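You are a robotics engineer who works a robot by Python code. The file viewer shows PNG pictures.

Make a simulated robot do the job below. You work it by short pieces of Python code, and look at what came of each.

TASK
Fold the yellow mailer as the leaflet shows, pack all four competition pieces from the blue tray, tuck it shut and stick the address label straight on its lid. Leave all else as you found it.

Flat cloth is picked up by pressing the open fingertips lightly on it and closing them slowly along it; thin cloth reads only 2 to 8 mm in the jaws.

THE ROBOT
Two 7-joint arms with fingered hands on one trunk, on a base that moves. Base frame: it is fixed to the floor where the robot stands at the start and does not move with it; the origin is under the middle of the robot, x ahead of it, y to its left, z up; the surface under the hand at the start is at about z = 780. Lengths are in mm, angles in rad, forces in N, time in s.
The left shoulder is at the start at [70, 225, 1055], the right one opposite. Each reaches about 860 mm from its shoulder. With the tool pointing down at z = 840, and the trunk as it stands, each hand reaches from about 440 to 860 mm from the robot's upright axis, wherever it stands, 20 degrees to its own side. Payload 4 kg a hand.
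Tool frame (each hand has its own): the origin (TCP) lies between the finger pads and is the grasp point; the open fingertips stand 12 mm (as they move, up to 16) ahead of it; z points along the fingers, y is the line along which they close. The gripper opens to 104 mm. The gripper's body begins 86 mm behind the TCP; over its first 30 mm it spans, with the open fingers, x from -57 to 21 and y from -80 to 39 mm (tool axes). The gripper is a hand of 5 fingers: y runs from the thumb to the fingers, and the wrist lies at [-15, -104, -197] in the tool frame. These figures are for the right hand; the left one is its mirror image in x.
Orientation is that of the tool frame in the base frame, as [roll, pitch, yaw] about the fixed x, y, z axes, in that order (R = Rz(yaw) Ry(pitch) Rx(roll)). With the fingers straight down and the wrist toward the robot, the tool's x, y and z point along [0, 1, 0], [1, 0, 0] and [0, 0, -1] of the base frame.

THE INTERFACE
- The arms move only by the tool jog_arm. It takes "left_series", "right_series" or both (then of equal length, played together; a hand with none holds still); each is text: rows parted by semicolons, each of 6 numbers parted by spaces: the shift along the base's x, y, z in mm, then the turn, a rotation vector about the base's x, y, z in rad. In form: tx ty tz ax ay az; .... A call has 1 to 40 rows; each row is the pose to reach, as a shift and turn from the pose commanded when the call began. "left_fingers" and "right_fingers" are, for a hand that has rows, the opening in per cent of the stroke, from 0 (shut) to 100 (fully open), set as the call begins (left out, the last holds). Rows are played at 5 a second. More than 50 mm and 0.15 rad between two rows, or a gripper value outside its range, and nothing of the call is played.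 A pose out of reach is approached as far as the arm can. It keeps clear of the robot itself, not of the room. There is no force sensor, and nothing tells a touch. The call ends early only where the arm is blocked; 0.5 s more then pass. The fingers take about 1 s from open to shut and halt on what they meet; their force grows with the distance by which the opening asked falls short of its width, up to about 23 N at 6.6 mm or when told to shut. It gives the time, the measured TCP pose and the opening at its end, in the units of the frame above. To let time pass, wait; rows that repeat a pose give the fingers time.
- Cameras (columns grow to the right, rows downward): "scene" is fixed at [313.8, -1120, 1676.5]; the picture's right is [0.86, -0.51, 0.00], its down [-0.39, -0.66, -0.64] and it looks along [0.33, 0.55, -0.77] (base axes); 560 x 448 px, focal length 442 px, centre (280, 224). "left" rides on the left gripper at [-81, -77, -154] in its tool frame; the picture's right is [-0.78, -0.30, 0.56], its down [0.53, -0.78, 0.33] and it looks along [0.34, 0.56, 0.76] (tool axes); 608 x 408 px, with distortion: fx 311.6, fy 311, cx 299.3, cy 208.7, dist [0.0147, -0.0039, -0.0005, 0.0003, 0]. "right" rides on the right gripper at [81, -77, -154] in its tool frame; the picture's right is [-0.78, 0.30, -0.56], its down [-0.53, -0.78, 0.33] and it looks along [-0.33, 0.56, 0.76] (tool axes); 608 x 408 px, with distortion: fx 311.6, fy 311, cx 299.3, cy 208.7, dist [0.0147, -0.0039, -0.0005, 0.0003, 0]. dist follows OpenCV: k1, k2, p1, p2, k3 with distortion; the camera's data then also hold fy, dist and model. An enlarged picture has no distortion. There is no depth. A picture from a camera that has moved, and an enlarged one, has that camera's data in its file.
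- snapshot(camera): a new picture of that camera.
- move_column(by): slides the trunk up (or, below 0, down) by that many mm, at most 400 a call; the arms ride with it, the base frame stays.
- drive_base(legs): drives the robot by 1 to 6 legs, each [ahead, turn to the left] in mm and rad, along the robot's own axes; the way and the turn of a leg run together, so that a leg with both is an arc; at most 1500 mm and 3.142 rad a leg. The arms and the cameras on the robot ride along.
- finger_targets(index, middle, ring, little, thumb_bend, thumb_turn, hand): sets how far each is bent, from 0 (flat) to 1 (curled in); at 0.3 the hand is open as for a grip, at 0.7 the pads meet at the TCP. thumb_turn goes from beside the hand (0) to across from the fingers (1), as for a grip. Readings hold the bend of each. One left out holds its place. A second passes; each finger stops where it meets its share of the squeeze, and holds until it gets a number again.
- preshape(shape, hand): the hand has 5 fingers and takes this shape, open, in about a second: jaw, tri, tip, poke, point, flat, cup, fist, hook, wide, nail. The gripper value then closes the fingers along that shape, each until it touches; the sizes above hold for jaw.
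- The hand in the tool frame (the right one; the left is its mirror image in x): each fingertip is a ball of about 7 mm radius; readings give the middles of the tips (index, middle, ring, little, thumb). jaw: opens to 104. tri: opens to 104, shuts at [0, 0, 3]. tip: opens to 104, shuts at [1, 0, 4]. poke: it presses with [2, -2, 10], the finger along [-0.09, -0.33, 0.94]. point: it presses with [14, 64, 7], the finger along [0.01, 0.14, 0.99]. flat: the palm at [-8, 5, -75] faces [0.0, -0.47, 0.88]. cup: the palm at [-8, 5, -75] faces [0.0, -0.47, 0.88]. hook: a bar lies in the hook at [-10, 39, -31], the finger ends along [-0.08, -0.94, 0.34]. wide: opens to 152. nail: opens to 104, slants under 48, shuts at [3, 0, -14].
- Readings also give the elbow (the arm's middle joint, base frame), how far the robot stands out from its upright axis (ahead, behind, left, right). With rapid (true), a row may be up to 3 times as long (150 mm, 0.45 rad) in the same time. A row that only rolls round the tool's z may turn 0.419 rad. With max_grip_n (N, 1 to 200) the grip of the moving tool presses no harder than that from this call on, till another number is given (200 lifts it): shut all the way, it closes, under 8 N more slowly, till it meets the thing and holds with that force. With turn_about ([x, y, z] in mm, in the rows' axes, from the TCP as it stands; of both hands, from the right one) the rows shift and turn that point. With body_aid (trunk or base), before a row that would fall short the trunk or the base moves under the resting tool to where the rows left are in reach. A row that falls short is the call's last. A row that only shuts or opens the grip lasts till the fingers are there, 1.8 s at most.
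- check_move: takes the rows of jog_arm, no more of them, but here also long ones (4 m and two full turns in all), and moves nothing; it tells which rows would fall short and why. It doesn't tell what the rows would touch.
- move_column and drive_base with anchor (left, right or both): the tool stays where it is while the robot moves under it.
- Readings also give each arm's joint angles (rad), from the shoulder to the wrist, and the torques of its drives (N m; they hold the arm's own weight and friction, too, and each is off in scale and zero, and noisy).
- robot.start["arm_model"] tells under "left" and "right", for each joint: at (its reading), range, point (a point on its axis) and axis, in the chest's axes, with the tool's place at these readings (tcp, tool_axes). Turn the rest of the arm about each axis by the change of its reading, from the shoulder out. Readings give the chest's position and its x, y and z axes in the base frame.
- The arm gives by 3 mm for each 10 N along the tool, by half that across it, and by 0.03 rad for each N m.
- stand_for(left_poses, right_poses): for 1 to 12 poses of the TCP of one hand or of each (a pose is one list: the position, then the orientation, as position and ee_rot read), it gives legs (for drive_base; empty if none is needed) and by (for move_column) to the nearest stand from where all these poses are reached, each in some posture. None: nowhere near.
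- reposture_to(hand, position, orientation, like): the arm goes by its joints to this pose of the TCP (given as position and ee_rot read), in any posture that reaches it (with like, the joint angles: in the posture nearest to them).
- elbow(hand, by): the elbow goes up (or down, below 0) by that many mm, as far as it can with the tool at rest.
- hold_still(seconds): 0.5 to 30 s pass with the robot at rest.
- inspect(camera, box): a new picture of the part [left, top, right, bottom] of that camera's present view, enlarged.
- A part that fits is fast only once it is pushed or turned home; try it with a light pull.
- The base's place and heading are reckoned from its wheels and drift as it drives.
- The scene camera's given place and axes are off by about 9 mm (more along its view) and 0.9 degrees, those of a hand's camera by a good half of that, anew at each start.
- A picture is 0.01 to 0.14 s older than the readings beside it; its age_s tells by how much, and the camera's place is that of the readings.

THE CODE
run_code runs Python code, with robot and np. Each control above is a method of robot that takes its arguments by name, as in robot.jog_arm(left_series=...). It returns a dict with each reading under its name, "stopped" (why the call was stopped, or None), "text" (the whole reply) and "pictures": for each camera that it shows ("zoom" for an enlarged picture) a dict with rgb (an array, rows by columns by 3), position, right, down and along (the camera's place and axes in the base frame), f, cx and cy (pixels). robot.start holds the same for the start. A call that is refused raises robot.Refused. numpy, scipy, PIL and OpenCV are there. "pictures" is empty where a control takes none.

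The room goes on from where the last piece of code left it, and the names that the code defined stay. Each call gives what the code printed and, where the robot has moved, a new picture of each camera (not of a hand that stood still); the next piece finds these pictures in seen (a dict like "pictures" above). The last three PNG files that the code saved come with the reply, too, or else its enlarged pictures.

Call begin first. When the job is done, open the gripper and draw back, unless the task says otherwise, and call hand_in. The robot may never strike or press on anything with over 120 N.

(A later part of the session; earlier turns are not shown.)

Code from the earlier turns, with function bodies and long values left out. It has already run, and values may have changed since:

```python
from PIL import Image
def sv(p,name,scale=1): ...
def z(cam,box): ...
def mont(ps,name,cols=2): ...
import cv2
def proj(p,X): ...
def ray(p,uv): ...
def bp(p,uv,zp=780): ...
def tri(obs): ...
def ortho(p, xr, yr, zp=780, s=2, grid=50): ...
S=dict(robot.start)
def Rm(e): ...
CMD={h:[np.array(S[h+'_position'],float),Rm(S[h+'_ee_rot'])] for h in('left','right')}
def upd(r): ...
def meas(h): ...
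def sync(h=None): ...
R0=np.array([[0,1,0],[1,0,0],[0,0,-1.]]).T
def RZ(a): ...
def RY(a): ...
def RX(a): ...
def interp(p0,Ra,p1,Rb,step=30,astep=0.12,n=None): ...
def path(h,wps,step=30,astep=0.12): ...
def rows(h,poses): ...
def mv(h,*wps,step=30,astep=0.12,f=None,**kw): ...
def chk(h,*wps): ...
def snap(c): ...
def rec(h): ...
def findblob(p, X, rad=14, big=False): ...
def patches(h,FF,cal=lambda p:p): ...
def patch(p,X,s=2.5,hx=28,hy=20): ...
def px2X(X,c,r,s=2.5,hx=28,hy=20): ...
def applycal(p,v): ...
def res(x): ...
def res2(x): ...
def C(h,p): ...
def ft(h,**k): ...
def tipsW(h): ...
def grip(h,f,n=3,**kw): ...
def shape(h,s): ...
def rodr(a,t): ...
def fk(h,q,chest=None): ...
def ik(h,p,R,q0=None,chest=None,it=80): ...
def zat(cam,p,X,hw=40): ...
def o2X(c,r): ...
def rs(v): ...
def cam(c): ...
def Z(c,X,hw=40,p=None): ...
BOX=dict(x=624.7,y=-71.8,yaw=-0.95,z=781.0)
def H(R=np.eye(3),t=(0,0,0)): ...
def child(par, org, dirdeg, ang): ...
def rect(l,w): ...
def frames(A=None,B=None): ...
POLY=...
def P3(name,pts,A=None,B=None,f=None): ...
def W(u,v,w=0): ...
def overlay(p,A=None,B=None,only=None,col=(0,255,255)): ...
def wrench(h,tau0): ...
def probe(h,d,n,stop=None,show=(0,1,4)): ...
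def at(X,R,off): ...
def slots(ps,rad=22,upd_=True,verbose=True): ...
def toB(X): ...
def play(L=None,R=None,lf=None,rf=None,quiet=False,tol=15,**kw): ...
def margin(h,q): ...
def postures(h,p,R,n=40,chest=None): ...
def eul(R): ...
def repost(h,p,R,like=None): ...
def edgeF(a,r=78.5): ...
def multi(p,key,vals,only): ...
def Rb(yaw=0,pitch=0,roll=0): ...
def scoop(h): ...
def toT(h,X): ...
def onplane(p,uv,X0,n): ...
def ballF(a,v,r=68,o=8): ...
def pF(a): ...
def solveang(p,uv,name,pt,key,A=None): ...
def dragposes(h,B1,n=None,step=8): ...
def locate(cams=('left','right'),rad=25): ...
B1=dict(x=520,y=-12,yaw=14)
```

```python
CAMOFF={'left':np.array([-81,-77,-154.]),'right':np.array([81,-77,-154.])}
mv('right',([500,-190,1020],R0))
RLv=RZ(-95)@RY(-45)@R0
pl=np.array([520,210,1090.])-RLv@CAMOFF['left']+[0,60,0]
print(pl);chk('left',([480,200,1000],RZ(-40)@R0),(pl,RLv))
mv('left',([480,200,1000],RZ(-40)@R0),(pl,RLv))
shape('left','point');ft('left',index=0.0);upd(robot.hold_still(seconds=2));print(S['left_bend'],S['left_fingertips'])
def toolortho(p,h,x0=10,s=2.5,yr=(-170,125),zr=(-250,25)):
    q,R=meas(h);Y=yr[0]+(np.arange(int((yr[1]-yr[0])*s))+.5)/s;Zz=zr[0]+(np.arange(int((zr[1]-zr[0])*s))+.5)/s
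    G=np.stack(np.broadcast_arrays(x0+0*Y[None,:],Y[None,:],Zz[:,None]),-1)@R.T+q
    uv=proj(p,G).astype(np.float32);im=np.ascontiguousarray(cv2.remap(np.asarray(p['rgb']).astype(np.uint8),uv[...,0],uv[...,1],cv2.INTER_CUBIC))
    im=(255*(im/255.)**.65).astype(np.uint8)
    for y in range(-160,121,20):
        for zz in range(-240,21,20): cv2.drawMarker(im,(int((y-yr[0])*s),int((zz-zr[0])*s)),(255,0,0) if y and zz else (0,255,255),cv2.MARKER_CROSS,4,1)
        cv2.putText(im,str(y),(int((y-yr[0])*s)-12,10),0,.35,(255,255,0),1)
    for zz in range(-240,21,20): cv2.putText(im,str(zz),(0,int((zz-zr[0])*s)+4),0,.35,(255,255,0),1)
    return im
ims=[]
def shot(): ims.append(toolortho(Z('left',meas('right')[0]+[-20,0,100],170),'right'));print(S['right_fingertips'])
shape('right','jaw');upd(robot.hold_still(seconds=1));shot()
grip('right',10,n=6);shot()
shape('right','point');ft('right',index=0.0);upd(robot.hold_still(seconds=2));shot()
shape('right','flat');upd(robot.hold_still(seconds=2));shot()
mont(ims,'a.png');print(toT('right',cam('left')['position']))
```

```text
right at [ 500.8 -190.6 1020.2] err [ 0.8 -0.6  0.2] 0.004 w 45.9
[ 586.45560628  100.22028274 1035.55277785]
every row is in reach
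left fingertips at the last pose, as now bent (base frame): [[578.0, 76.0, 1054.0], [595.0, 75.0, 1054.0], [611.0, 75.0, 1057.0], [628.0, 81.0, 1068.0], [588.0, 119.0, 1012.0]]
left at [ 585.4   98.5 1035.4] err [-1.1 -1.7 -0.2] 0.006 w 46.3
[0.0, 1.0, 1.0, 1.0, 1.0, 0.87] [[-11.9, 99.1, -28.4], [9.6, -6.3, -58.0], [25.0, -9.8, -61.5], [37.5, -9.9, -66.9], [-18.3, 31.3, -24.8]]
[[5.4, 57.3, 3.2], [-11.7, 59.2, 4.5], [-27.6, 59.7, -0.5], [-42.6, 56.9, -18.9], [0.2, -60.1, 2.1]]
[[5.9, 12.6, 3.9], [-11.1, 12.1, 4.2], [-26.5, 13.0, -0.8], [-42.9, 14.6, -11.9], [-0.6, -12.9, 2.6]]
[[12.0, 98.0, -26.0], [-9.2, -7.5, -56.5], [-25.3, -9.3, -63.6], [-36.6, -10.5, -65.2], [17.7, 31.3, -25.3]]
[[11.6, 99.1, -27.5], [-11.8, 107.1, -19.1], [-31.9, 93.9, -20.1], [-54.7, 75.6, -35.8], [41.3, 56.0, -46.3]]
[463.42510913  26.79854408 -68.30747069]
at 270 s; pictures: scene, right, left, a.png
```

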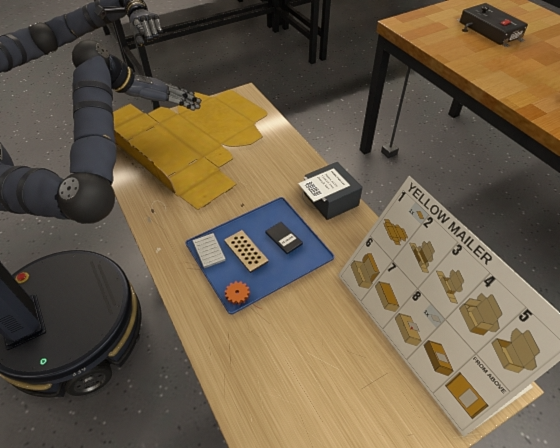

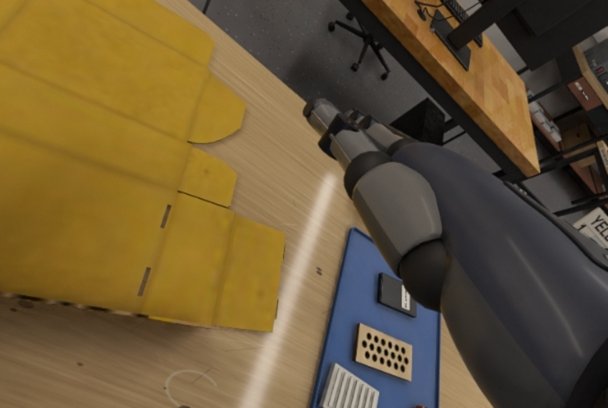

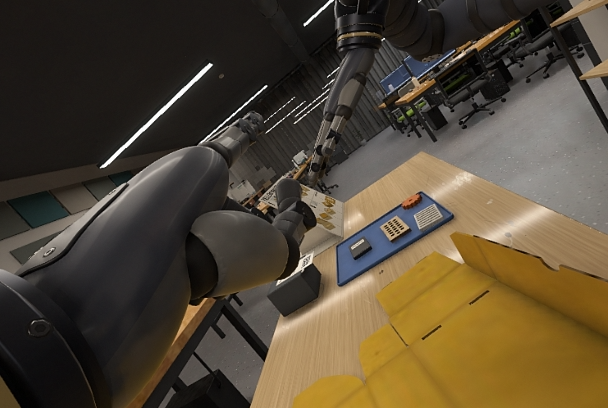

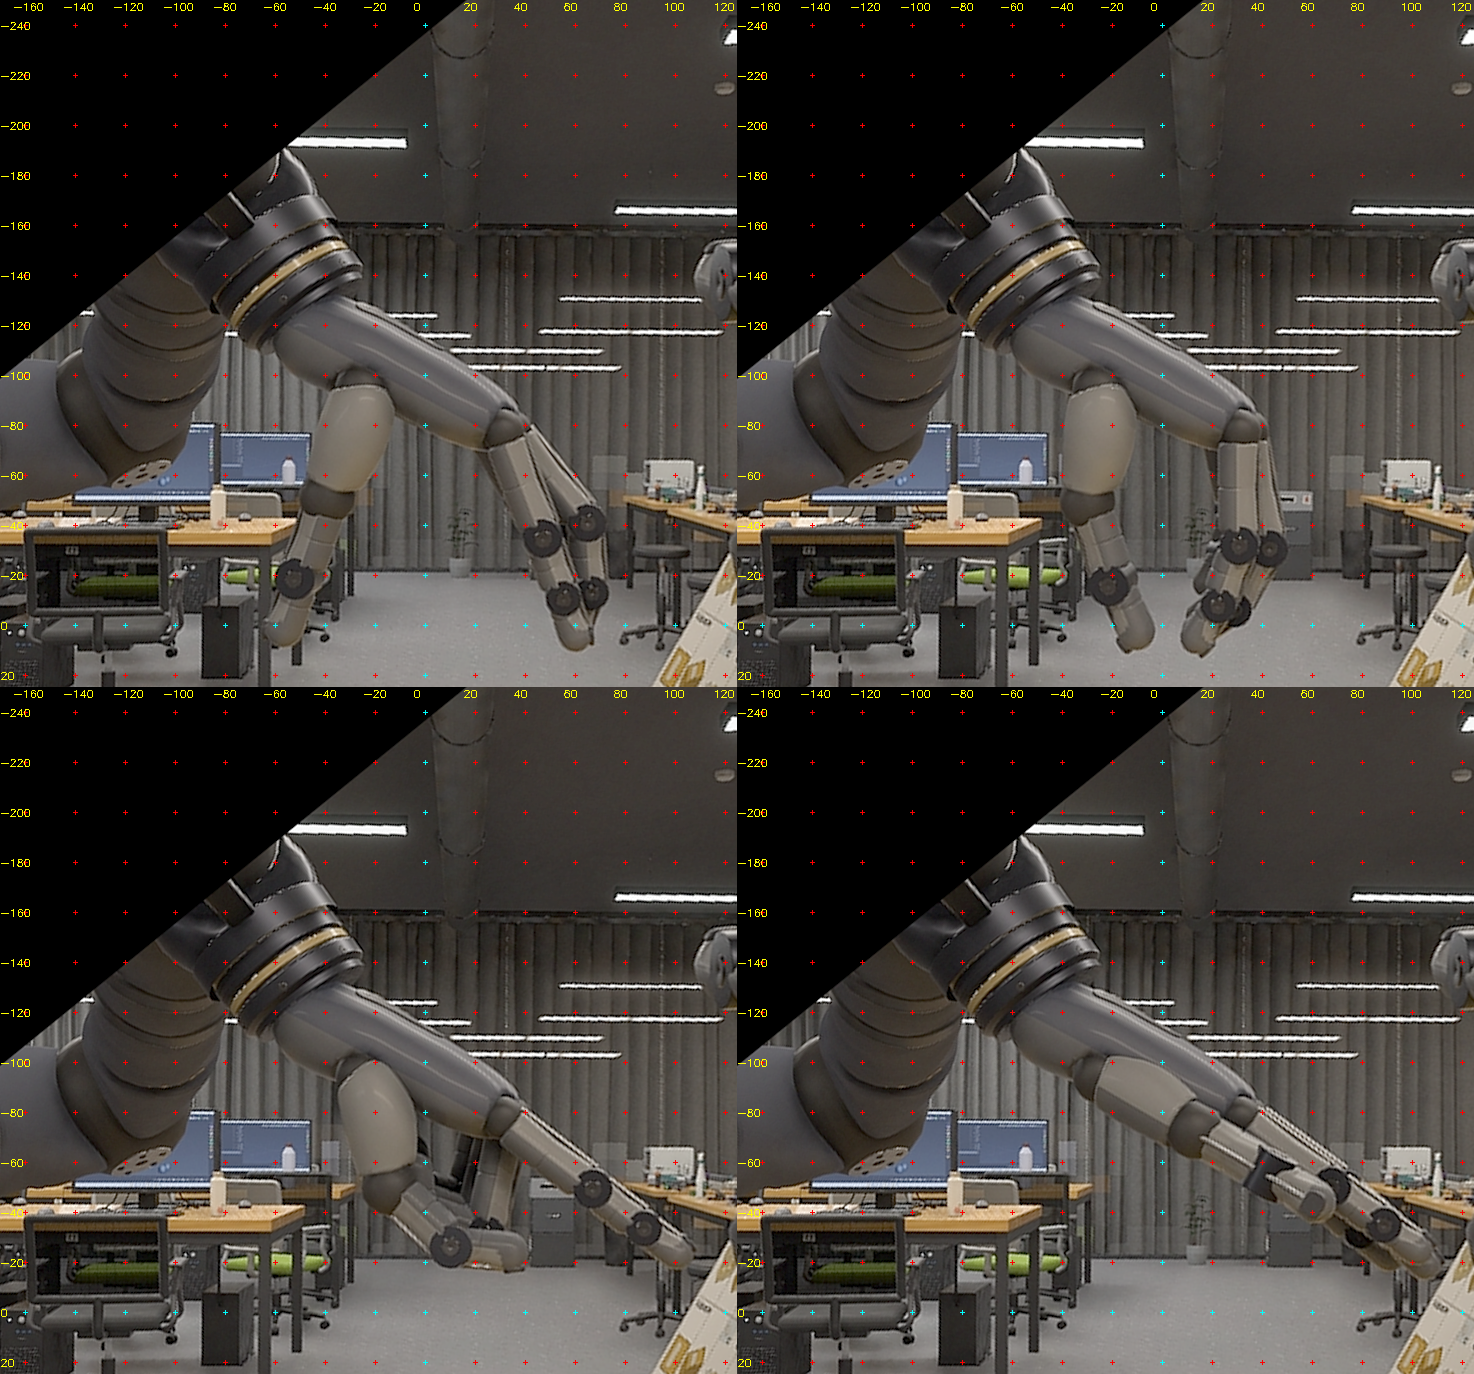

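```python
from scipy.optimize import brentq
def chain(base,tip,L,k,out):
    base=np.array(base,float);tip=np.array(tip,float);d=np.linalg.norm(tip-base)
    def pl(t):
        a=np.array([0,t,t*(1+k)]);return np.cumsum(np.array(L)[:,None]*np.c_[np.cos(a),np.sin(a)],0)
    t=0 if d>=sum(L)-.01 else brentq(lambda t:np.linalg.norm(pl(t)[-1])-d,0,1.9) if np.linalg.norm(pl(1.9)[-1])<d else 1.9
    P=pl(t);e=P[-1]/np.linalg.norm(P[-1]);n=np.array([e[1],-e[0]]);ex=(tip-base)/d;o=np.array(out(ex),float);o-=ex*(o@ex);o/=np.linalg.norm(o)
    return [base]+[base+ex*(q@e)*d/np.linalg.norm(P[-1])+o*abs(q@n) for q in P]
def handS(h,tips=None):
    T=np.array(S[h+'_fingertips'] if tips is None else tips,float).copy()
    if h=='left': T[:,0]*=-1
    out=[]
    def cap(n,a,b,r,r2=None):
        a=np.array(a,float);b=np.array(b,float);m=max(2,int(np.linalg.norm(b-a)/4)+1)
        for t in np.linspace(0,1,m): out.append((n,a+t*(b-a),r+t*((r2 or r)-r)))
    for i,(n,b,L) in enumerate([('index',(10,31,-77),(45,25,15)),('middle',(-10,35,-79),(48,29,16)),('ring',(-29,30,-78),(45,27,15)),('little',(-47,21,-81),(35,20,15))]):
        P=chain(b,T[i],L,.75,lambda e:(0,e[2],-e[1]));cap(n+'1',P[0],P[1],9,8.5);cap(n+'2',P[1],P[2],8.5,8);cap(n+'3',P[2],P[3],7.5,7)
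    P=chain((6,-23,-95),T[4],(46,34,21),1.0,lambda e:(0.3,-e[2],e[1]));cap('thumb1',P[0]+(P[1]-P[0])*.25,P[1]-(P[1]-P[0])*.15,15,13);cap('thumb2',P[1],P[2],10,9);cap('thumb3',P[2],P[3],8.5,7.2)
    for x in(8,-7,-22,-35,-46): cap('palm',(x,-45,-113),(x,22 if x>-40 else 12,-83),13,11)
    cap('wrist',(-15,-66,-146),(-15,-104,-197),38,42);cap('cam',(81,-77,-154),(86,-85,-165),20);cap('cam',(20,-75,-160),(81,-77,-160),7)
    N=[o[0] for o in out];X=np.array([o[1] for o in out]);r=np.array([o[2] for o in out])
    if h=='left': X[:,0]*=-1
    return np.array(N),X,r
from matplotlib.path import Path as MPath
def pdist(X,name,f):
    M=f[name];L=(X-M[:3,3])@M[:3,:3];V=np.array(POLY[name],float);ins=MPath(V).contains_points(L[:,:2]);d=np.full(len(X),1e9)
    for a,b in zip(V,np.roll(V,-1,0)):
        t=np.clip((L[:,:2]-a)@(b-a)/((b-a)@(b-a)),0,1);d=np.minimum(d,np.linalg.norm(L[:,:2]-a-t[:,None]*(b-a),axis=1))
    d[ins]=0;return np.hypot(d,L[:,2])-1
def tdist(X):
    dx=np.maximum(np.maximum(345-X[:,0],X[:,0]-938),0);dy=np.maximum(X[:,1]-(187-(X[:,0]-480)*.022),0);dz=np.maximum(np.maximum(X[:,2]-780,700-X[:,2]),0)
    d=np.sqrt(dx**2+dy**2+dz**2);return np.where(d==0,X[:,2]-780,d)
def clear(h,pose,A=None,tips=None,thr=10,hs=None,B=None):
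    N,X,r=hs or handS(h,tips);X=X@pose[1].T+pose[0];f=frames(A,B);o=[]
    for k in list(POLY)+['table']:
        d=(tdist(X) if k=='table' else pdist(X,k,f))-r
        for n in sorted(set(N[d<thr])): o.append((round(float(d[N==n].min()),1),str(n),k))
    o.sort();return ' '.join('%s/%s:%g'%(n,k,d) for d,n,k in o[:9])
def hh(pl,pr,tl=None,tr=None):
    Nl,Xl,rl=handS('left',tl);Nr,Xr,rr=handS('right',tr);D=np.linalg.norm((Xl@pl[1].T+pl[0])[:,None]-(Xr@pr[1].T+pr[0])[None],axis=2)-rl[:,None]-rr
    i,j=np.unravel_index(D.argmin(),D.shape);return '%s/%s:%.0f'%(Nl[i],Nr[j],D[i,j])
def ikpath(h,poses,q=None):
    q=np.array(S[h+'_joint angles'] if q is None else q);o=[]
    for p,R in poses: q,e=ik(h,p,R,q);o.append((round(e,1),round(margin(h,q),2)))
    return o,q
def drawhand(im,p,h,pose=None,tips=None):
    N,X,r=handS(h,tips);q,R=pose or meas(h);X=X@R.T+q;uv=proj(p,X);d=(X-p['position'])@p['along']
    for a,b,c in list(zip(uv,r,d))[::2]:
        if c>20: cv2.circle(im,(int(a[0]),int(a[1])),int(p['f']*b/c),(0,255,0),1)
    return im
pz=Z('left',meas('right')[0]+[-20,0,100],170)
Image.fromarray(drawhand(np.ascontiguousarray(pz['rgb']),pz,'right')).save('a.png')
FLAT=np.array(S['right_fingertips']);PTL=np.array(S['left_fingertips'])
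JAW=np.array([[6,59,3],[-11,59,4],[-28,60,0],[-43,57,-19],[0,-60,2.]])
for pit in(10,20,30):
  for u in(-15,0,15):
    pose=at(W(u,0,8.5),Rb(0,pit),FLAT[1])
    print(pit,u,clear('right',pose,dict(B=130,L=0),FLAT),ikpath('right',[pose])[0])
```

```text
Traceback (most recent call last):
  File "code45", line 25, in <module>
    from matplotlib.path import Path as MPath
ModuleNotFoundError: No module named 'matplotlib'
at 270 s; pictures: none, as the robot has not moved
```

```python
def pdist(X,name,f):
    M=f[name];L=(X-M[:3,3])@M[:3,:3];V=np.array(POLY[name],float);ins=np.zeros(len(X),bool);d=np.full(len(X),1e9)
    for a,b in zip(V,np.roll(V,-1,0)):
        t=np.clip((L[:,:2]-a)@(b-a)/((b-a)@(b-a)),0,1);d=np.minimum(d,np.linalg.norm(L[:,:2]-a-t[:,None]*(b-a),axis=1))
        if a[1]!=b[1]: ins^=((a[1]>L[:,1])!=(b[1]>L[:,1]))&(L[:,0]<a[0]+(L[:,1]-a[1])*(b[0]-a[0])/(b[1]-a[1]))
    d[ins]=0;return np.hypot(d,L[:,2])-1
def tdist(X):
    dx=np.maximum(np.maximum(345-X[:,0],X[:,0]-938),0);dy=np.maximum(X[:,1]-(187-(X[:,0]-480)*.022),0);dz=np.maximum(np.maximum(X[:,2]-780,700-X[:,2]),0)
    d=np.sqrt(dx**2+dy**2+dz**2);return np.where(d==0,X[:,2]-780,d)
def clear(h,pose,A=None,tips=None,thr=10,hs=None,B=None):
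    N,X,r=hs or handS(h,tips);X=X@pose[1].T+pose[0];f=frames(A,B);o=[]
    for k in list(POLY)+['table']:
        d=(tdist(X) if k=='table' else pdist(X,k,f))-r
        for n in sorted(set(N[d<thr])): o.append((round(float(d[N==n].min()),1),str(n),k))
    o.sort();return ' '.join('%s/%s:%g'%(n,k,d) for d,n,k in o[:9])
def hh(pl,pr,tl=None,tr=None):
    Nl,Xl,rl=handS('left',tl);Nr,Xr,rr=handS('right',tr);D=np.linalg.norm((Xl@pl[1].T+pl[0])[:,None]-(Xr@pr[1].T+pr[0])[None],axis=2)-rl[:,None]-rr
    i,j=np.unravel_index(D.argmin(),D.shape);return '%s/%s:%.0f'%(Nl[i],Nr[j],D[i,j])
def ikpath(h,poses,q=None):
    q=np.array(S[h+'_joint angles'] if q is None else q);o=[]
    for p,R in poses: q,e=ik(h,p,R,q);o.append((round(float(e),1),round(float(margin(h,q)),2)))
    return o,q
def drawhand(im,p,h,pose=None,tips=None):
    N,X,r=handS(h,tips);q,R=pose or meas(h);X=X@R.T+q;uv=proj(p,X);d=(X-p['position'])@p['along']
    for a,b,c in list(zip(uv,r,d))[::2]:
        if c>20: cv2.circle(im,(int(a[0]),int(a[1])),int(p['f']*b/c),(0,255,0),1)
    return im
pz=Z('left',meas('right')[0]+[-20,0,100],170)
Image.fromarray(drawhand(np.ascontiguousarray(pz['rgb']).copy(),pz,'right')).save('a.png')
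FLAT=np.array(S['right_fingertips']);PTL=np.array(S['left_fingertips'])
JAW=np.array([[6,59,3],[-11,59,4],[-28,60,0],[-43,57,-19],[0,-60,2.]])
for pit in(10,20,30):
  for u in(0,15,30):
    pose=at(W(u,0,8.5),Rb(0,pit),FLAT[1])
    print(pit,u,clear('right',pose,dict(B=130,L=0),FLAT,thr=20),ikpath('right',[pose])[0])
```

```text
10 0 thumb2/F:-9.2 little1/F:-2 palm/F:-1.8 thumb1/F:0.3 middle3/base:0.5 middle3/table:2.5 ring1/F:3.2 ring3/base:3.8 index1/F:3.9 [(0.0, 0.32)]
10 15 thumb1/F:-13.3 thumb2/F:-6.6 middle3/base:0.5 middle3/table:2.5 wrist/T:2.6 palm/F:2.7 ring3/base:3.8 ring3/table:5.8 index3/base:10.2 [(0.0, 0.38)]
10 30 wrist/T:-11.3 thumb1/F:-2.6 middle3/base:0.5 middle3/table:2.5 ring3/base:3.8 ring3/table:5.8 thumb2/F:8.4 index3/base:10.2 wrist/L:11.1 [(0.0, 0.43)]
20 0 wrist/T:-26.4 thumb2/F:-3.2 middle3/base:0.5 thumb1/F:0.6 cam/T:1.5 middle3/table:2.5 ring3/base:6 ring3/table:8 index3/base:11.1 [(0.0, 0.45)]
20 15 wrist/T:-40.5 cam/T:-10 wrist/L:-1.4 middle3/base:0.5 middle3/table:2.5 ring3/base:6 thumb1/F:6.3 ring3/table:8 thumb2/F:8.3 [(0.0, 0.51)]
20 30 wrist/T:-39.8 cam/T:-20.5 wrist/L:-14.7 middle3/base:0.5 middle3/table:2.5 middle1/L:3.9 palm/L:5 ring3/base:6 ring1/L:7.3 [(0.3, 0.53)]
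30 0 wrist/T:-31.7 cam/T:-10 wrist/L:-2.8 middle3/base:0.5 middle3/table:2.5 palm/T:2.5 palm/L:2.9 ring3/base:8 ring3/table:10 [(0.0, 0.44)]
30 15 wrist/T:-20.2 palm/L:-9 wrist/L:-7.1 palm/T:-6.7 middle1/L:-0.4 middle3/base:0.5 cam/T:1.5 ring1/L:2.3 thumb1/L:2.4 [(0.0, 0.45)]
30 30 palm/L:-12.4 middle1/L:-9.5 ring1/L:-9.2 thumb1/L:-9 little1/L:-8.9 wrist/T:-8.7 index1/L:-8.6 wrist/L:-4.7 index2/L:-1 [(0.0, 0.46)]
at 270 s; pictures: a.png
```

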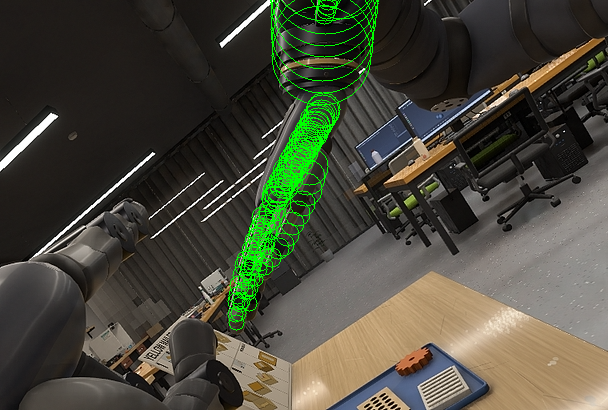

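```python
def minclear(hs,pose,f,skip=(),names=None):
    N,X,r=hs;X=X@pose[1].T+pose[0];m=(1e9,)
    for k in names or list(POLY)+['table']:
        d=(tdist(X) if k=='table' else pdist(X,k,f))-r
        for a,b in skip:
            if k in b: d=np.where(np.isin(N,a),np.where(d<-1,d,1e9),d)
        i=d.argmin()
        if d[i]<m[0]: m=(round(float(d[i]),1),str(N[i]),k)
    return m
mid=np.array([[8,79,-7],[-10,85,-3],[-30,80,-9],[-48,68,-27],[41,56,-46.]])
j75=np.array([[5.7,44.3,3.8],[-11,45,3.5],[-27.5,47,-.6],[-42,47.7,-14.5],[0,-46.8,3.3]])
f=frames(dict(B=131));out=[]
tipn=['index3','middle3','ring3','thumb3','little3']
for nm,T in dict(flat=FLAT,jaw=JAW,j75=j75,mid=mid).items():
    hs=handS('right',T)
    for yaw in(0,30,60,75,90,105):
        for pit in(-20,-10,0,10,20):
            for u in(-30,-15,0):
              for v in(-30,-80):
                R=Rb(yaw,pit);low=(T@R.T)[:,2].argmin()
                if low==4 and yaw<45: low=1
                pose=at(W(u,v,8.2),R,T[low]);out.append((minclear(hs,pose,f,[(tipn,['base','table','oR','iR','sR'])],['base','F','eFR','B','eBR','L','dR','T','table']),nm,yaw,pit,u,v))
for u in(-30,-15,0):
    for o in sorted([o for o in out if o[4]==u],key=lambda o:-o[0][0])[:6]: print(o)
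```

```text
((9.8, 'thumb1', 'F'), 'j75', 0, 0, -30, -30)
((9.8, 'thumb1', 'F'), 'j75', 0, 0, -30, -80)
((6.7, 'palm', 'F'), 'jaw', 30, 0, -30, -30)
((6.7, 'palm', 'F'), 'jaw', 30, 0, -30, -80)
((5.3, 'palm', 'F'), 'jaw', 0, 0, -30, -30)
((5.3, 'palm', 'F'), 'jaw', 0, 0, -30, -80)
((10.8, 'palm', 'F'), 'jaw', 0, 0, -15, -30)
((10.8, 'palm', 'F'), 'jaw', 0, 0, -15, -80)
((8.4, 'thumb1', 'F'), 'jaw', 30, 0, -15, -80)
((-1.9, 'thumb3', 'F'), 'flat', 60, 10, -15, -80)
((-1.9, 'wrist', 'T'), 'jaw', 30, 0, -15, -30)
((-3.4, 'little1', 'eBR'), 'mid', 90, -20, -15, -80)
((1.8, 'little1', 'eBR'), 'mid', 75, -20, 0, -80)
((-1.1, 'little1', 'eBR'), 'flat', 75, 0, 0, -80)
((-1.5, 'thumb1', 'F'), 'jaw', 0, 0, 0, -30)
((-1.5, 'thumb1', 'F'), 'jaw', 0, 0, 0, -80)
((-1.8, 'little1', 'dR'), 'mid', 75, -20, 0, -30)
((-2.6, 'thumb2', 'F'), 'mid', 30, 10, 0, -80)
at 270 s; pictures: none, as the robot has not moved
```

```python
def nz(v): v=np.array(v,float);return v/np.linalg.norm(v)
def fingR(h,d,n,box=True):
    dt=nz([-.02 if h=='left' else .02,.81,.585]);nt=nz(np.cross(np.cross(dt,[0,.6,-.8]),dt))
    d=nz(d);n=nz(np.array(n,float)-d*(d@np.array(n,float)))
    R=np.stack([d,n,np.cross(d,n)],1)@np.stack([dt,nt,np.cross(dt,nt)],1).T
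    return (RZ(BOX['yaw']) if box else np.eye(3))@R
sd=lambda a:np.sin(np.radians(a));cd=lambda a:np.cos(np.radians(a))
def backpose(a,r=None,v=None):
    r=r or np.interp(a,[0,15,30,50,70],[165,165,130,85,68]);v=v or np.interp(a,[0,6,14,24],[155,155,120,88])
    psi=np.interp(a,[0,20,70,130],[31,31,-5,-12]);inc=np.interp(a,[0,15],[3,9])
    N=np.array([-sd(a),0,cd(a)]);e=np.array([cd(a),0,sd(a)])
    d=(np.array([0,-1,0])*cd(psi)+e*sd(psi))*cd(inc)+N*sd(inc);b=a*.6
    X=np.array([76,v,0])+e*r-N*9
    return at(W(*X),fingR('left',d,[-sd(b),0,cd(b)]),PTL[0])
holdR=at(W(-12,35,8.5),Rb(0,3),JAW[1])
print(clear('right',holdR,dict(B=131),JAW,thr=15),ikpath('right',[holdR]))
q=None
p0=backpose(-1.5,v=215)
for a,pose in [(0,p0)]+[(a,backpose(a)) for a in[-1.5,3,8,14,20,30,40,50,70,90,110,131]]:
    o,q=ikpath('left',[pose],q);print(a,o,q.round(2),clear('left',pose,dict(B=max(a,0)),PTL,thr=6),hh(pose,holdR,PTL,JAW))
```

```text
wrist/T:-0.8 middle3/base:0.5 index3/base:1.5 middle3/table:2.5 index3/table:3.5 ring3/base:4.4 ring3/table:6.4 thumb1/F:7.8 middle1/L:10.4 ([(0.0, 0.41)], array([ 1.45088748,  0.38613337, -1.65703692,  2.10212816,  0.81409169,
       -1.47505562,  1.53008683]))
0 [(0.0, 0.27)] [ 0.69  0.78 -0.84  0.94  2.59 -0.72 -1.73]  index2/index3:287
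-1.5 [(0.1, 0.32)] [ 0.72  0.71 -0.89  1.01  2.54 -0.59 -1.67] index2/dL:2.5 index3/dL:3.3 cam/index3:237
3 [(0.0, 0.29)] [ 0.69  0.69 -0.82  0.99  2.57 -0.62 -1.77] index2/dL:-1 index3/dL:-0.5 index1/dL:5.6 cam/index3:238
8 [(0.0, 0.26)] [ 0.67  0.63 -0.74  0.96  2.6  -0.65 -1.89] index2/dL:-0.5 index3/dL:0 index1/dL:1.2 cam/index3:231
14 [(0.0, 0.24)] [ 0.67  0.55 -0.67  0.92  2.62 -0.69 -2.02] index2/dL:0.2 thumb3/table:0.5 index3/dL:0.7 index1/dL:2.2 cam/index3:209
20 [(0.0, 0.23)] [ 0.64  0.52 -0.63  0.97  2.63 -0.68 -2.1 ] thumb2/table:-37.5 thumb3/table:-36.1 index2/dL:0.3 index3/dL:0.8 index3/L:0.9 index2/L:1.5 index1/dL:2.5 middle1/table:5.7 middle2/table:5.7 cam/index3:190
30 [(0.0, 0.26)] [ 0.69  0.52 -0.65  0.94  2.6  -0.83 -2.16] thumb2/table:-27.6 thumb3/table:-23.3 middle2/table:-5.7 middle1/table:-3.4 index2/L:0.3 index3/L:0.8 index2/dL:1.1 index1/dL:2.5 index3/dL:3.2 index2/middle1:189
40 [(0.0, 0.3)] [ 0.73  0.54 -0.69  0.93  2.56 -0.96 -2.21] thumb2/table:-19.1 thumb3/table:-15.4 index2/L:0.4 index3/L:0.9 index2/dL:1 middle2/table:1.3 index1/dL:2.6 index3/dL:2.9 index3/middle1:163
50 [(0.0, 0.36)] [ 0.77  0.57 -0.73  0.95  2.5  -1.04 -2.24] thumb2/table:-14 thumb3/table:-12.2 index2/L:0.4 index3/L:0.9 index2/dL:1 index2/B:2.4 index3/dL:2.7 index3/B:2.9 index2/eBL:3.5 index3/middle1:137
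70 [(0.1, 0.54)] [ 0.89  0.67 -0.85  1.09  2.32 -1.06 -2.23] index2/B:0.5 index3/B:1 index2/eBL:1.9 index2/L:2.6 index1/eBL:2.9 index3/L:3.1 index2/dL:4.6 index3/middle1:110
90 [(0.1, 0.63)] [ 0.85  0.78 -0.85  1.35  2.23 -0.91 -2.26] index2/B:0.7 index3/B:1 index2/eBL:2.1 index2/L:2.3 index3/L:2.8 index1/eBL:3.2 index2/dL:4 index3/middle1:91
110 [(0.1, 0.72)] [ 0.8   0.9  -0.85  1.6   2.12 -0.71 -2.28] index2/B:0.9 index3/B:1 index2/L:2.1 index2/eBL:2.4 index3/L:2.6 index2/dL:3.5 index1/eBL:3.8 index1/dL:5.7 index3/dL:5.8 index3/middle1:71
131 [(0.2, 0.67)] [ 0.72  1.02 -0.88  1.84  1.94 -0.46 -2.29] index3/B:1 index2/B:1.1 index2/L:2 index3/L:2.5 index2/eBL:2.8 index2/dL:3.2 index1/eBL:4.6 index1/dL:5.1 index3/dL:5.7 index3/middle1:53
at 270 s; pictures: none, as the robot has not moved
```

```python
def backpose(a,r=None,v=None):
    r=r or np.interp(a,[0,25,42,60,80],[165,165,140,100,69]);v=v or np.interp(a,[0,14,25,40],[155,155,138,90])
    psi=np.interp(a,[0,15,40,70,130],[31,31,12,-5,-12]);inc=np.interp(a,[0,25,50],[3,3,9])
    N=np.array([-sd(a),0,cd(a)]);e=np.array([cd(a),0,sd(a)])
    d=(np.array([0,-1,0])*cd(psi)+e*sd(psi))*cd(inc)+N*sd(inc);b=a*.6
    X=np.array([76,v,0])+e*r-N*9
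    return at(W(*X),fingR('left',d,[-sd(b),0,cd(b)]),PTL[0])
q=None
for a in[-1.5,8,14,20,25,30,35,40,50,60,70]:
    pose=backpose(a);o,q=ikpath('left',[pose],q);print(a,o,q[3].round(2),minclear(handS('left',PTL),pose,frames(),names=['table']))
shape('right','jaw')
holdR=at(W(-12,35,8.5),Rb(0,3),JAW[1])
p0=backpose(-1.5,v=215)
mv('left',(p0[0]+[-30,60,170],p0[1]),step=40)
mv('right',(holdR[0]+[0,0,140],holdR[1]),step=40);mv('right',holdR[0]+[0,0,8],step=20);mv('right',holdR[0]+[0,0,-7],step=3)
mv('left',p0[0]+[-15,30,0],step=25);mv('left',p0)
print(S['left_joint angles'],toB(tipsW('left')[0]),toB(tipsW('right')).round(1))
mont([Z('scene',W(200,180,0),70)],'a.png')
```

```text
-1.5 [(0.0, 0.35)] 1.01 (6.9, 'index3', 'table')
8 [(0.0, 0.33)] 1.02 (13.5, 'index3', 'table')
14 [(0.0, 0.31)] 1.04 (27.8, 'index3', 'table')
20 [(0.0, 0.32)] 0.97 (30.3, 'thumb3', 'table')
25 [(0.0, 0.33)] 0.91 (26.1, 'thumb3', 'table')
30 [(0.0, 0.35)] 0.87 (16.9, 'thumb3', 'table')
35 [(0.0, 0.36)] 0.83 (10.2, 'thumb2', 'table')
40 [(0.0, 0.39)] 0.8 (11.2, 'thumb2', 'table')
50 [(0.0, 0.41)] 0.82 (17.9, 'thumb2', 'table')
60 [(0.0, 0.47)] 0.95 (20.8, 'thumb2', 'table')
70 [(0.0, 0.55)] 1.08 (25.5, 'thumb2', 'table')
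left at [633.5 365.  856.6] err [-1.8  0.3  1.8] 0.004 w 53.0
right at [438.9  15.5 936.2] err [-1.2  0.2 -0.4] 0.006 w 104.0
right at [440.5  13.8 804.5] err [ 0.4 -1.5 -0.1] 0.004 w 104.0
right at [440.9  15.5 795.1] err [0.8 0.2 5.5] 0.024 w 103.2
left at [648.1 334.4 685.2] err [-2.2 -0.3  0.4] 0.004 w 53.0
left at [664.  305.3 683.8] err [-1.3  0.6 -1. ] 0.004 w 53.0
[0.642, 0.75, -0.693, 0.965, 2.417, -0.75, -1.634] [239.30556607 215.73829864 -14.33352729] [[ -12.5   52.1    9.2]
 [ -10.8   35.     9.3]
 [  -9.7   18.    12.8]
 [ -13.1    3.2   31.7]
 [-128.8   46.3   13.4]]
at 282 s; pictures: scene, right, left, a.png
```

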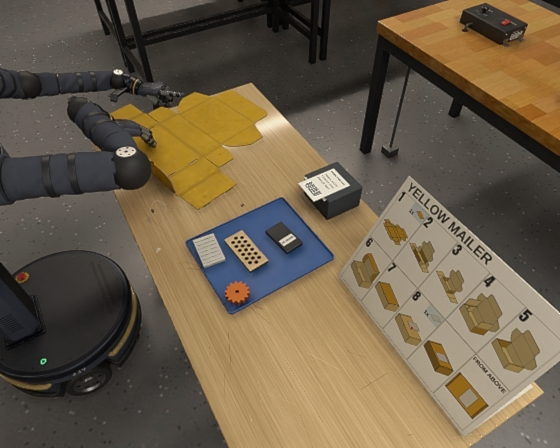

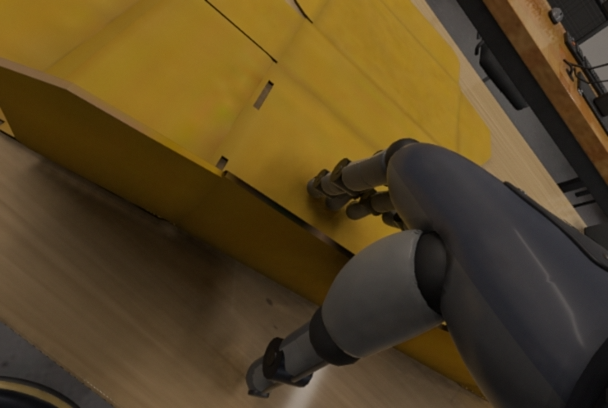

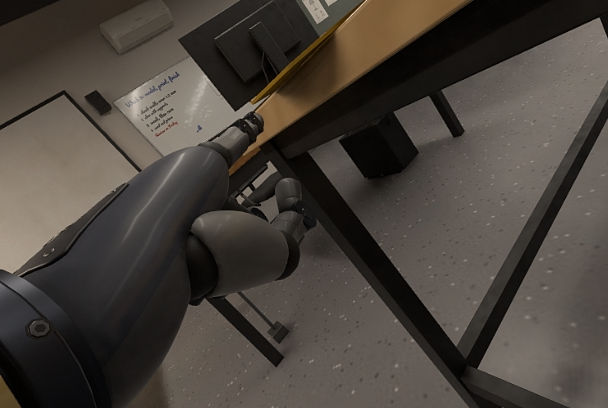

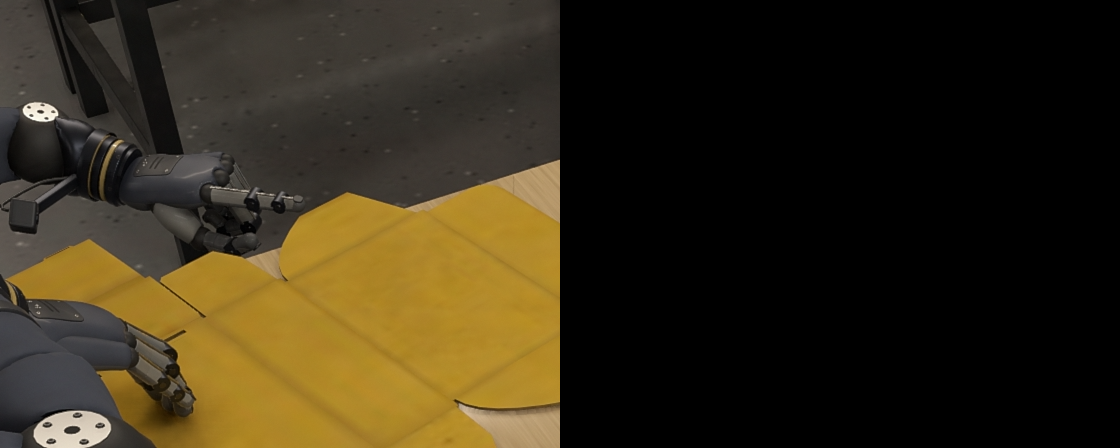

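```python
print([minclear(handS('left',PTL),backpose(a),frames(),names=['iL','oL']) for a in(-1.5,8,20,40,90,130)])
mv('right',CMD['right'][0]+[0,0,-2],quiet=True)
mv('left',backpose(-1.5),step=12)
play(L=[backpose(a) for a in np.arange(0,36,2.)])
print(S['left_fingertips'][0])
mont([overlay(Z('scene',W(100,30,60),90),dict(B=34),only=['base','B','L','T']),overlay(cam('right'),dict(B=34),only=['base','B','L','T'])],'a.png')
```

```text
[(11.7, 'cam', 'iL'), (9.8, 'cam', 'iL'), (9.0, 'cam', 'iL'), (14.1, 'cam', 'iL'), (29.4, 'cam', 'iL'), (35.0, 'cam', 'iL')]
left at [678.6 245.8 685.3] err [-1.1 -0.7  0.5] 0.003 w 53.0
left at [709.  200.  774.9] err [-0.5 -1.3  1.2] 0.001 w 52.2
[-15.7, 97.8, -27.4]
at 289 s; pictures: scene, left, a.png
```

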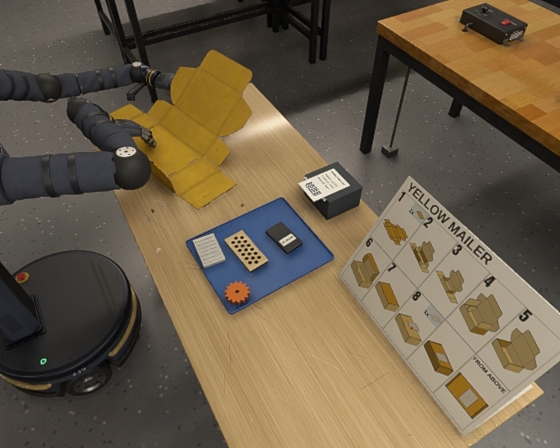

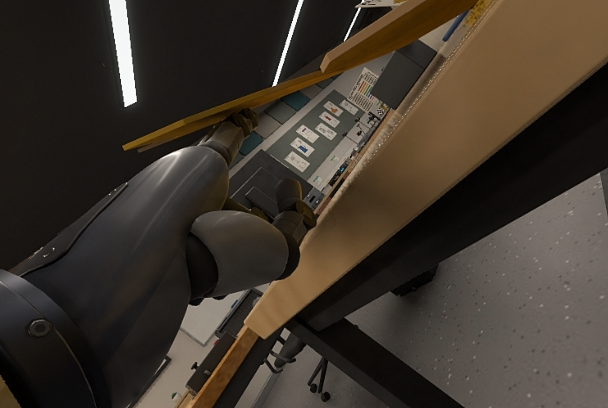

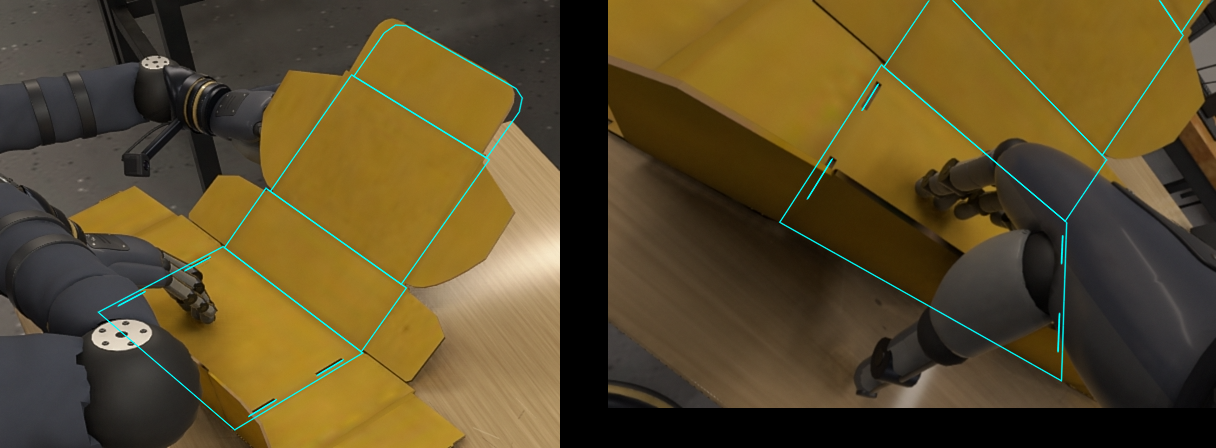

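```python
play(L=[backpose(a) for a in np.arange(36,91,2.)])
print(S['left_fingertips'][0],toB(tipsW('left')[0]).round(1),toB(tipsW('right')[1]).round(1))
slots([cam('right'),Z('scene',W(0,0),60)],rad=20,upd_=False)
mont([overlay(Z('scene',W(50,30,100),90),dict(B=90),only=['base','B','L','T']),overlay(cam('right'),dict(B=90),only=['base','B','L','T'])],'a.png')
```

```text
left at [645.2 169.1 819.8] err [-0.3 -1.3  0.7] 0.012 w 50.7
[-14.4, 96.9, -25.6] [86.1 89.8 67.2] [-11.9  34.3   8.6]
box [521.4 -11.5  13.3] n 2 res 0.1
at 295 s; pictures: scene, left, a.png
```

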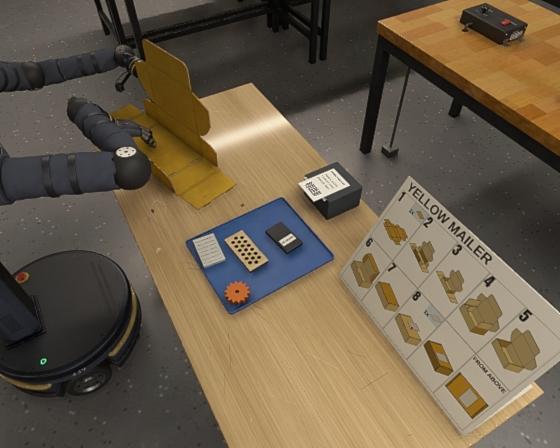

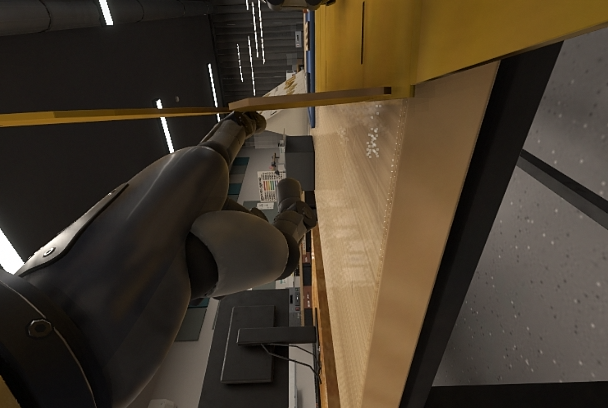

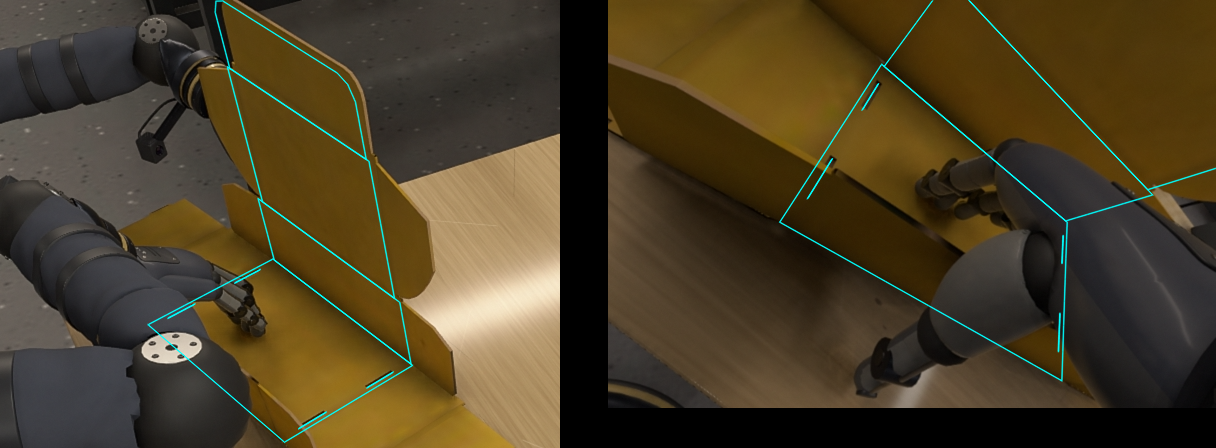

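```python
play(L=[backpose(a) for a in np.arange(92,129,2.)])
print(S['left_fingertips'][0],toB(tipsW('left')[0]).round(1),toB(tipsW('right')[1]).round(1))
ps=[multi(Z('scene',W(0,30,100),90),'B',[120,130],['B','L','T']),multi(cam('left'),'B',[120,130],['B','L','T'])]
play(L=[backpose(a,69) for a in np.arange(124,69,-3.)])
slots([cam('right'),Z('scene',W(0,0),60)],rad=20)
ps+=[multi(Z('scene',W(50,30,100),90),'B',[80,90],['B','L','T']),multi(cam('left'),'B',[80,90],['B','L','T'])]
mont(ps,'a.png')
```

```text
left at [598.8 165.8 852.5] err [-1.7 -1.   1.9] 0.014 w 46.0
[-15.5, 92.0, -19.3] [48.7 91.6 57.9] [-11.2  35.2   8.7]
left at [660.1 171.2 792.9] err [0.  0.1 1.3] 0.004 w 50.1
box [520.9 -11.9  13.3] n 3 res 0.8
at 303 s; pictures: scene, left, a.png
```

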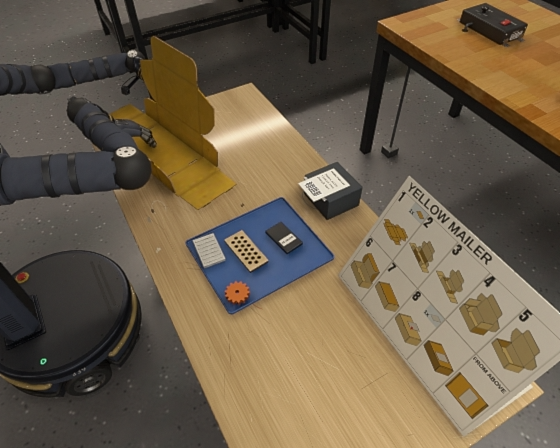

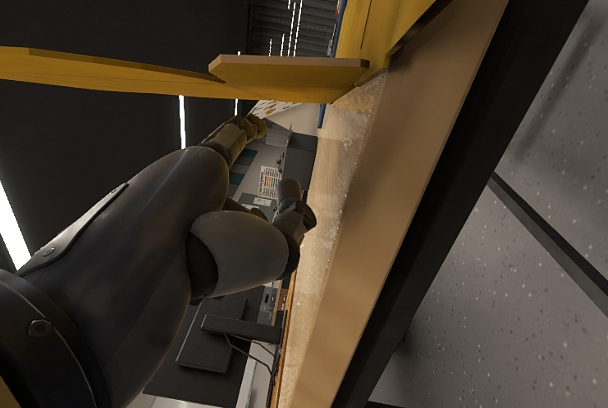

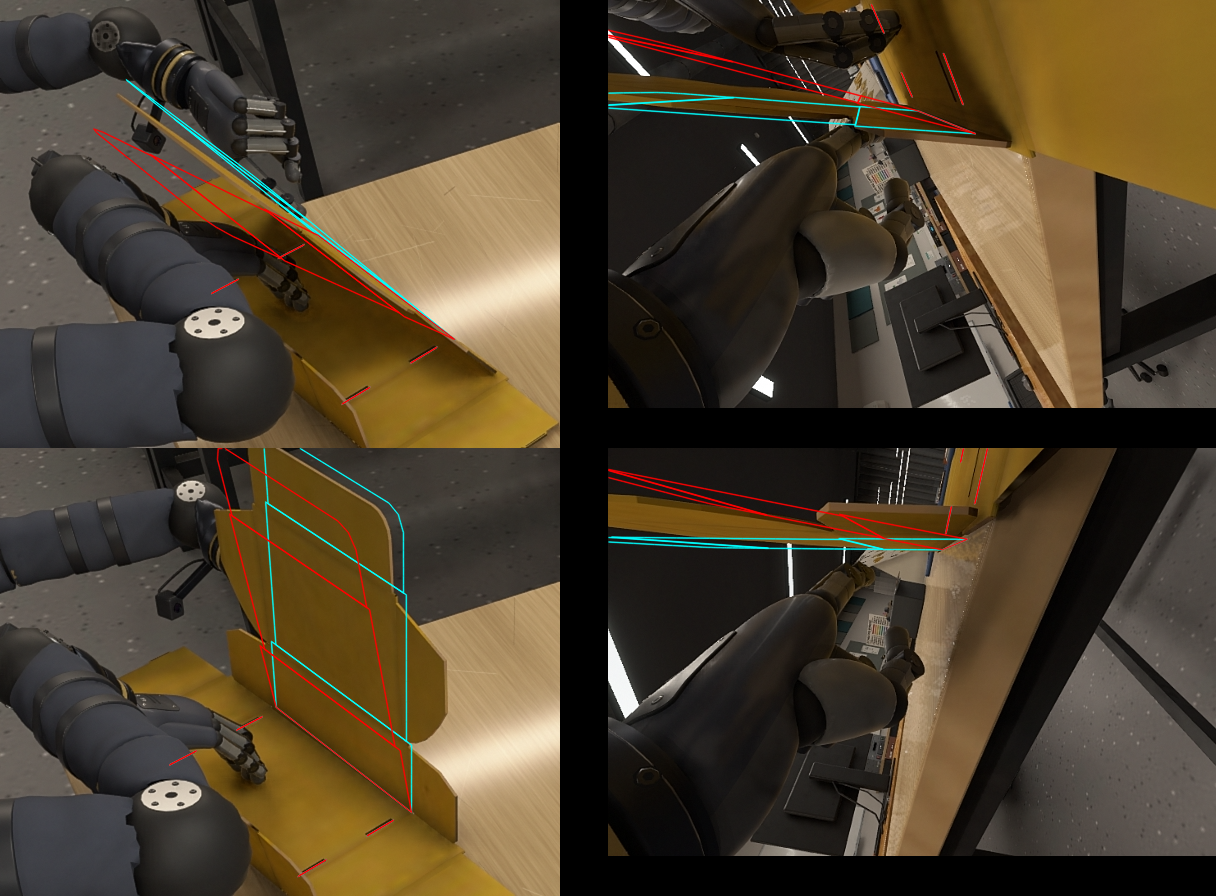

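```python
play(L=[backpose(a,69) for a in list(np.arange(74,120,4.))+list(np.arange(121,136,2.))])
print(S['left_fingertips'][0],toB(tipsW('left')[0]).round(1),toB(tipsW('right')[1]).round(1))
ps=[multi(Z('scene',W(0,30,100),90),'B',[120,130],['B','L','T']),multi(cam('left'),'B',[120,130],['B','L','T'])]
play(L=[backpose(a,69) for a in np.arange(131,72,-3.)])
slots([cam('right'),Z('scene',W(0,0),60)],rad=20)
ps+=[multi(Z('scene',W(50,30,100),90),'B',[80,90],['B','L','T']),multi(cam('left'),'B',[80,90],['B','L','T'])]
mont(ps,'a.png')
```

```text
left at [595.1 165.9 851.4] err [ 0.9  0.3 -0.8] 0.009 w 47.3
[-17.4, 93.7, -22.0] [41.7 92.7 49. ] [-12.5  34.4   8.7]
left at [659.1 168.9 799.6] err [-1.5 -1.4  2.1] 0.002 w 50.1
box [521.6 -11.2  13.1] n 2 res 0.1
at 312 s; pictures: scene, left, a.png
```

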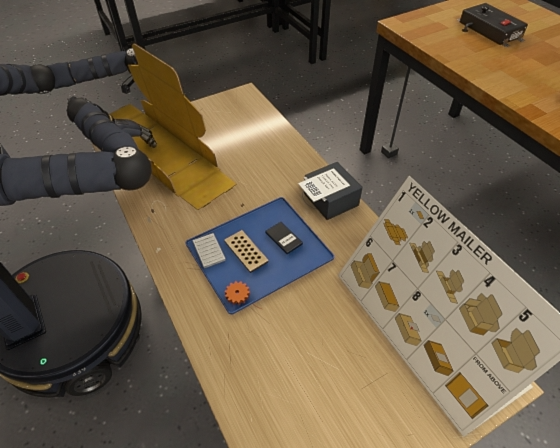

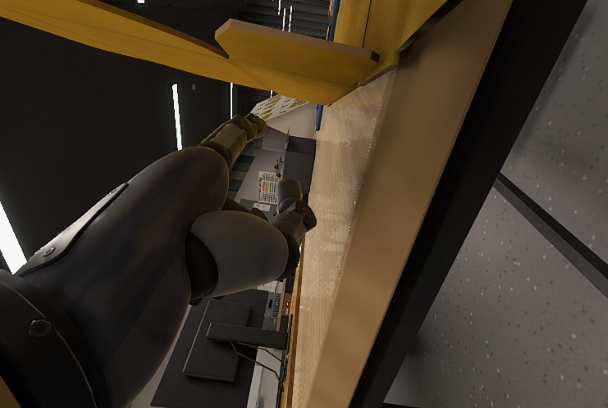

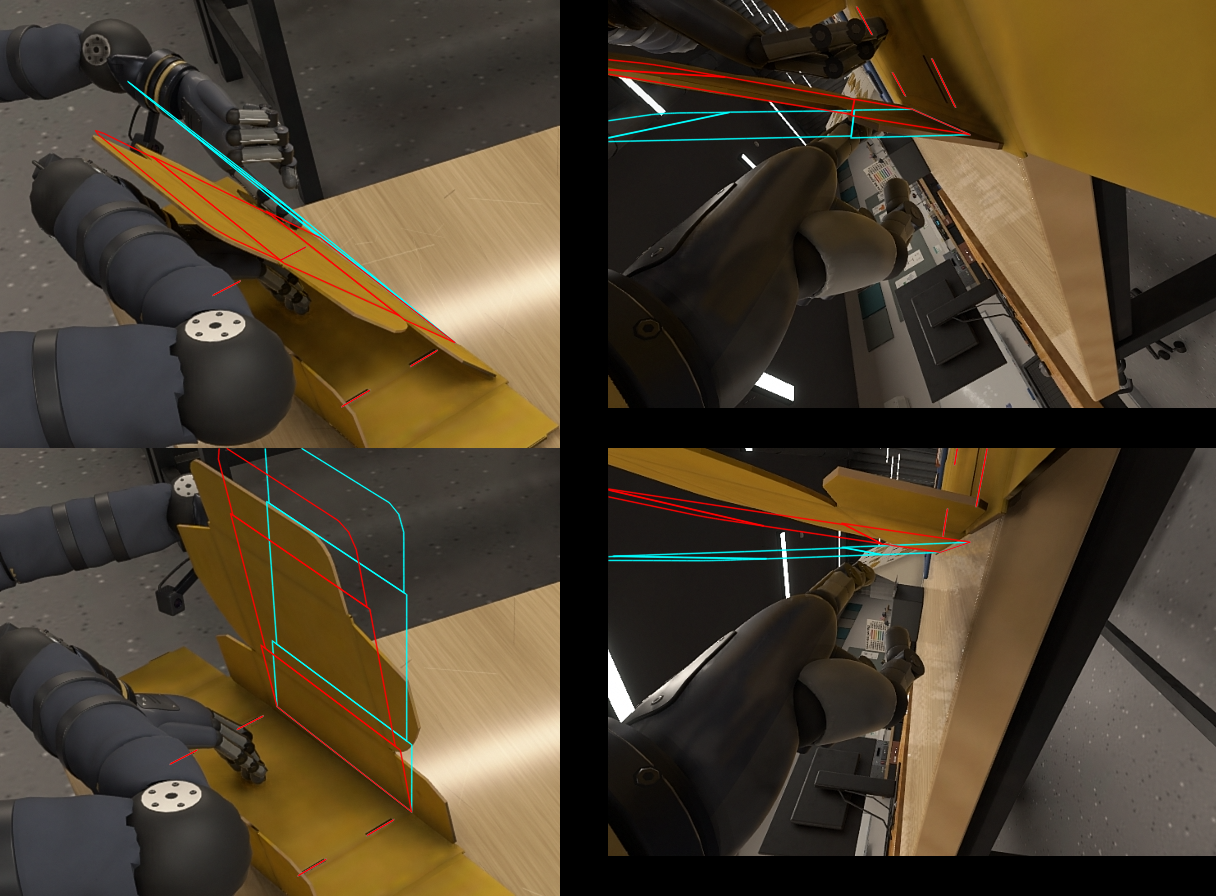

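```python
mv('left',CMD['left'][0]+RZ(BOX['yaw'])@np.array([0,130,0]),step=25)
mv('left',at(W(40,270,130),fingR('left',[0.1,-1,-.15],[0,0,1]),PTL[0]))
pl=cam('left');za=Z('left',W(76,100,100),150);zb=Z('scene',W(60,-100,110),55)
A=dict(B=94,L=1)
mont([overlay(pl,A,only=['B','L','T','eBL','dL','F','eFL']),overlay(za,A,only=['B','L','T','eBL','dL']),overlay(zb,A,only=['B','L','T','eBR','dR'])],'a.png')
```

```text
left at [631.1 295.9 797.6] err [ 0.1 -1.   0.1] 0.003 w 50.1
left at [485.4 335.3 842.2] err [ 0.5 -1.1  1. ] 0.004 w 50.1
at 316 s; pictures: scene, left, a.png
```

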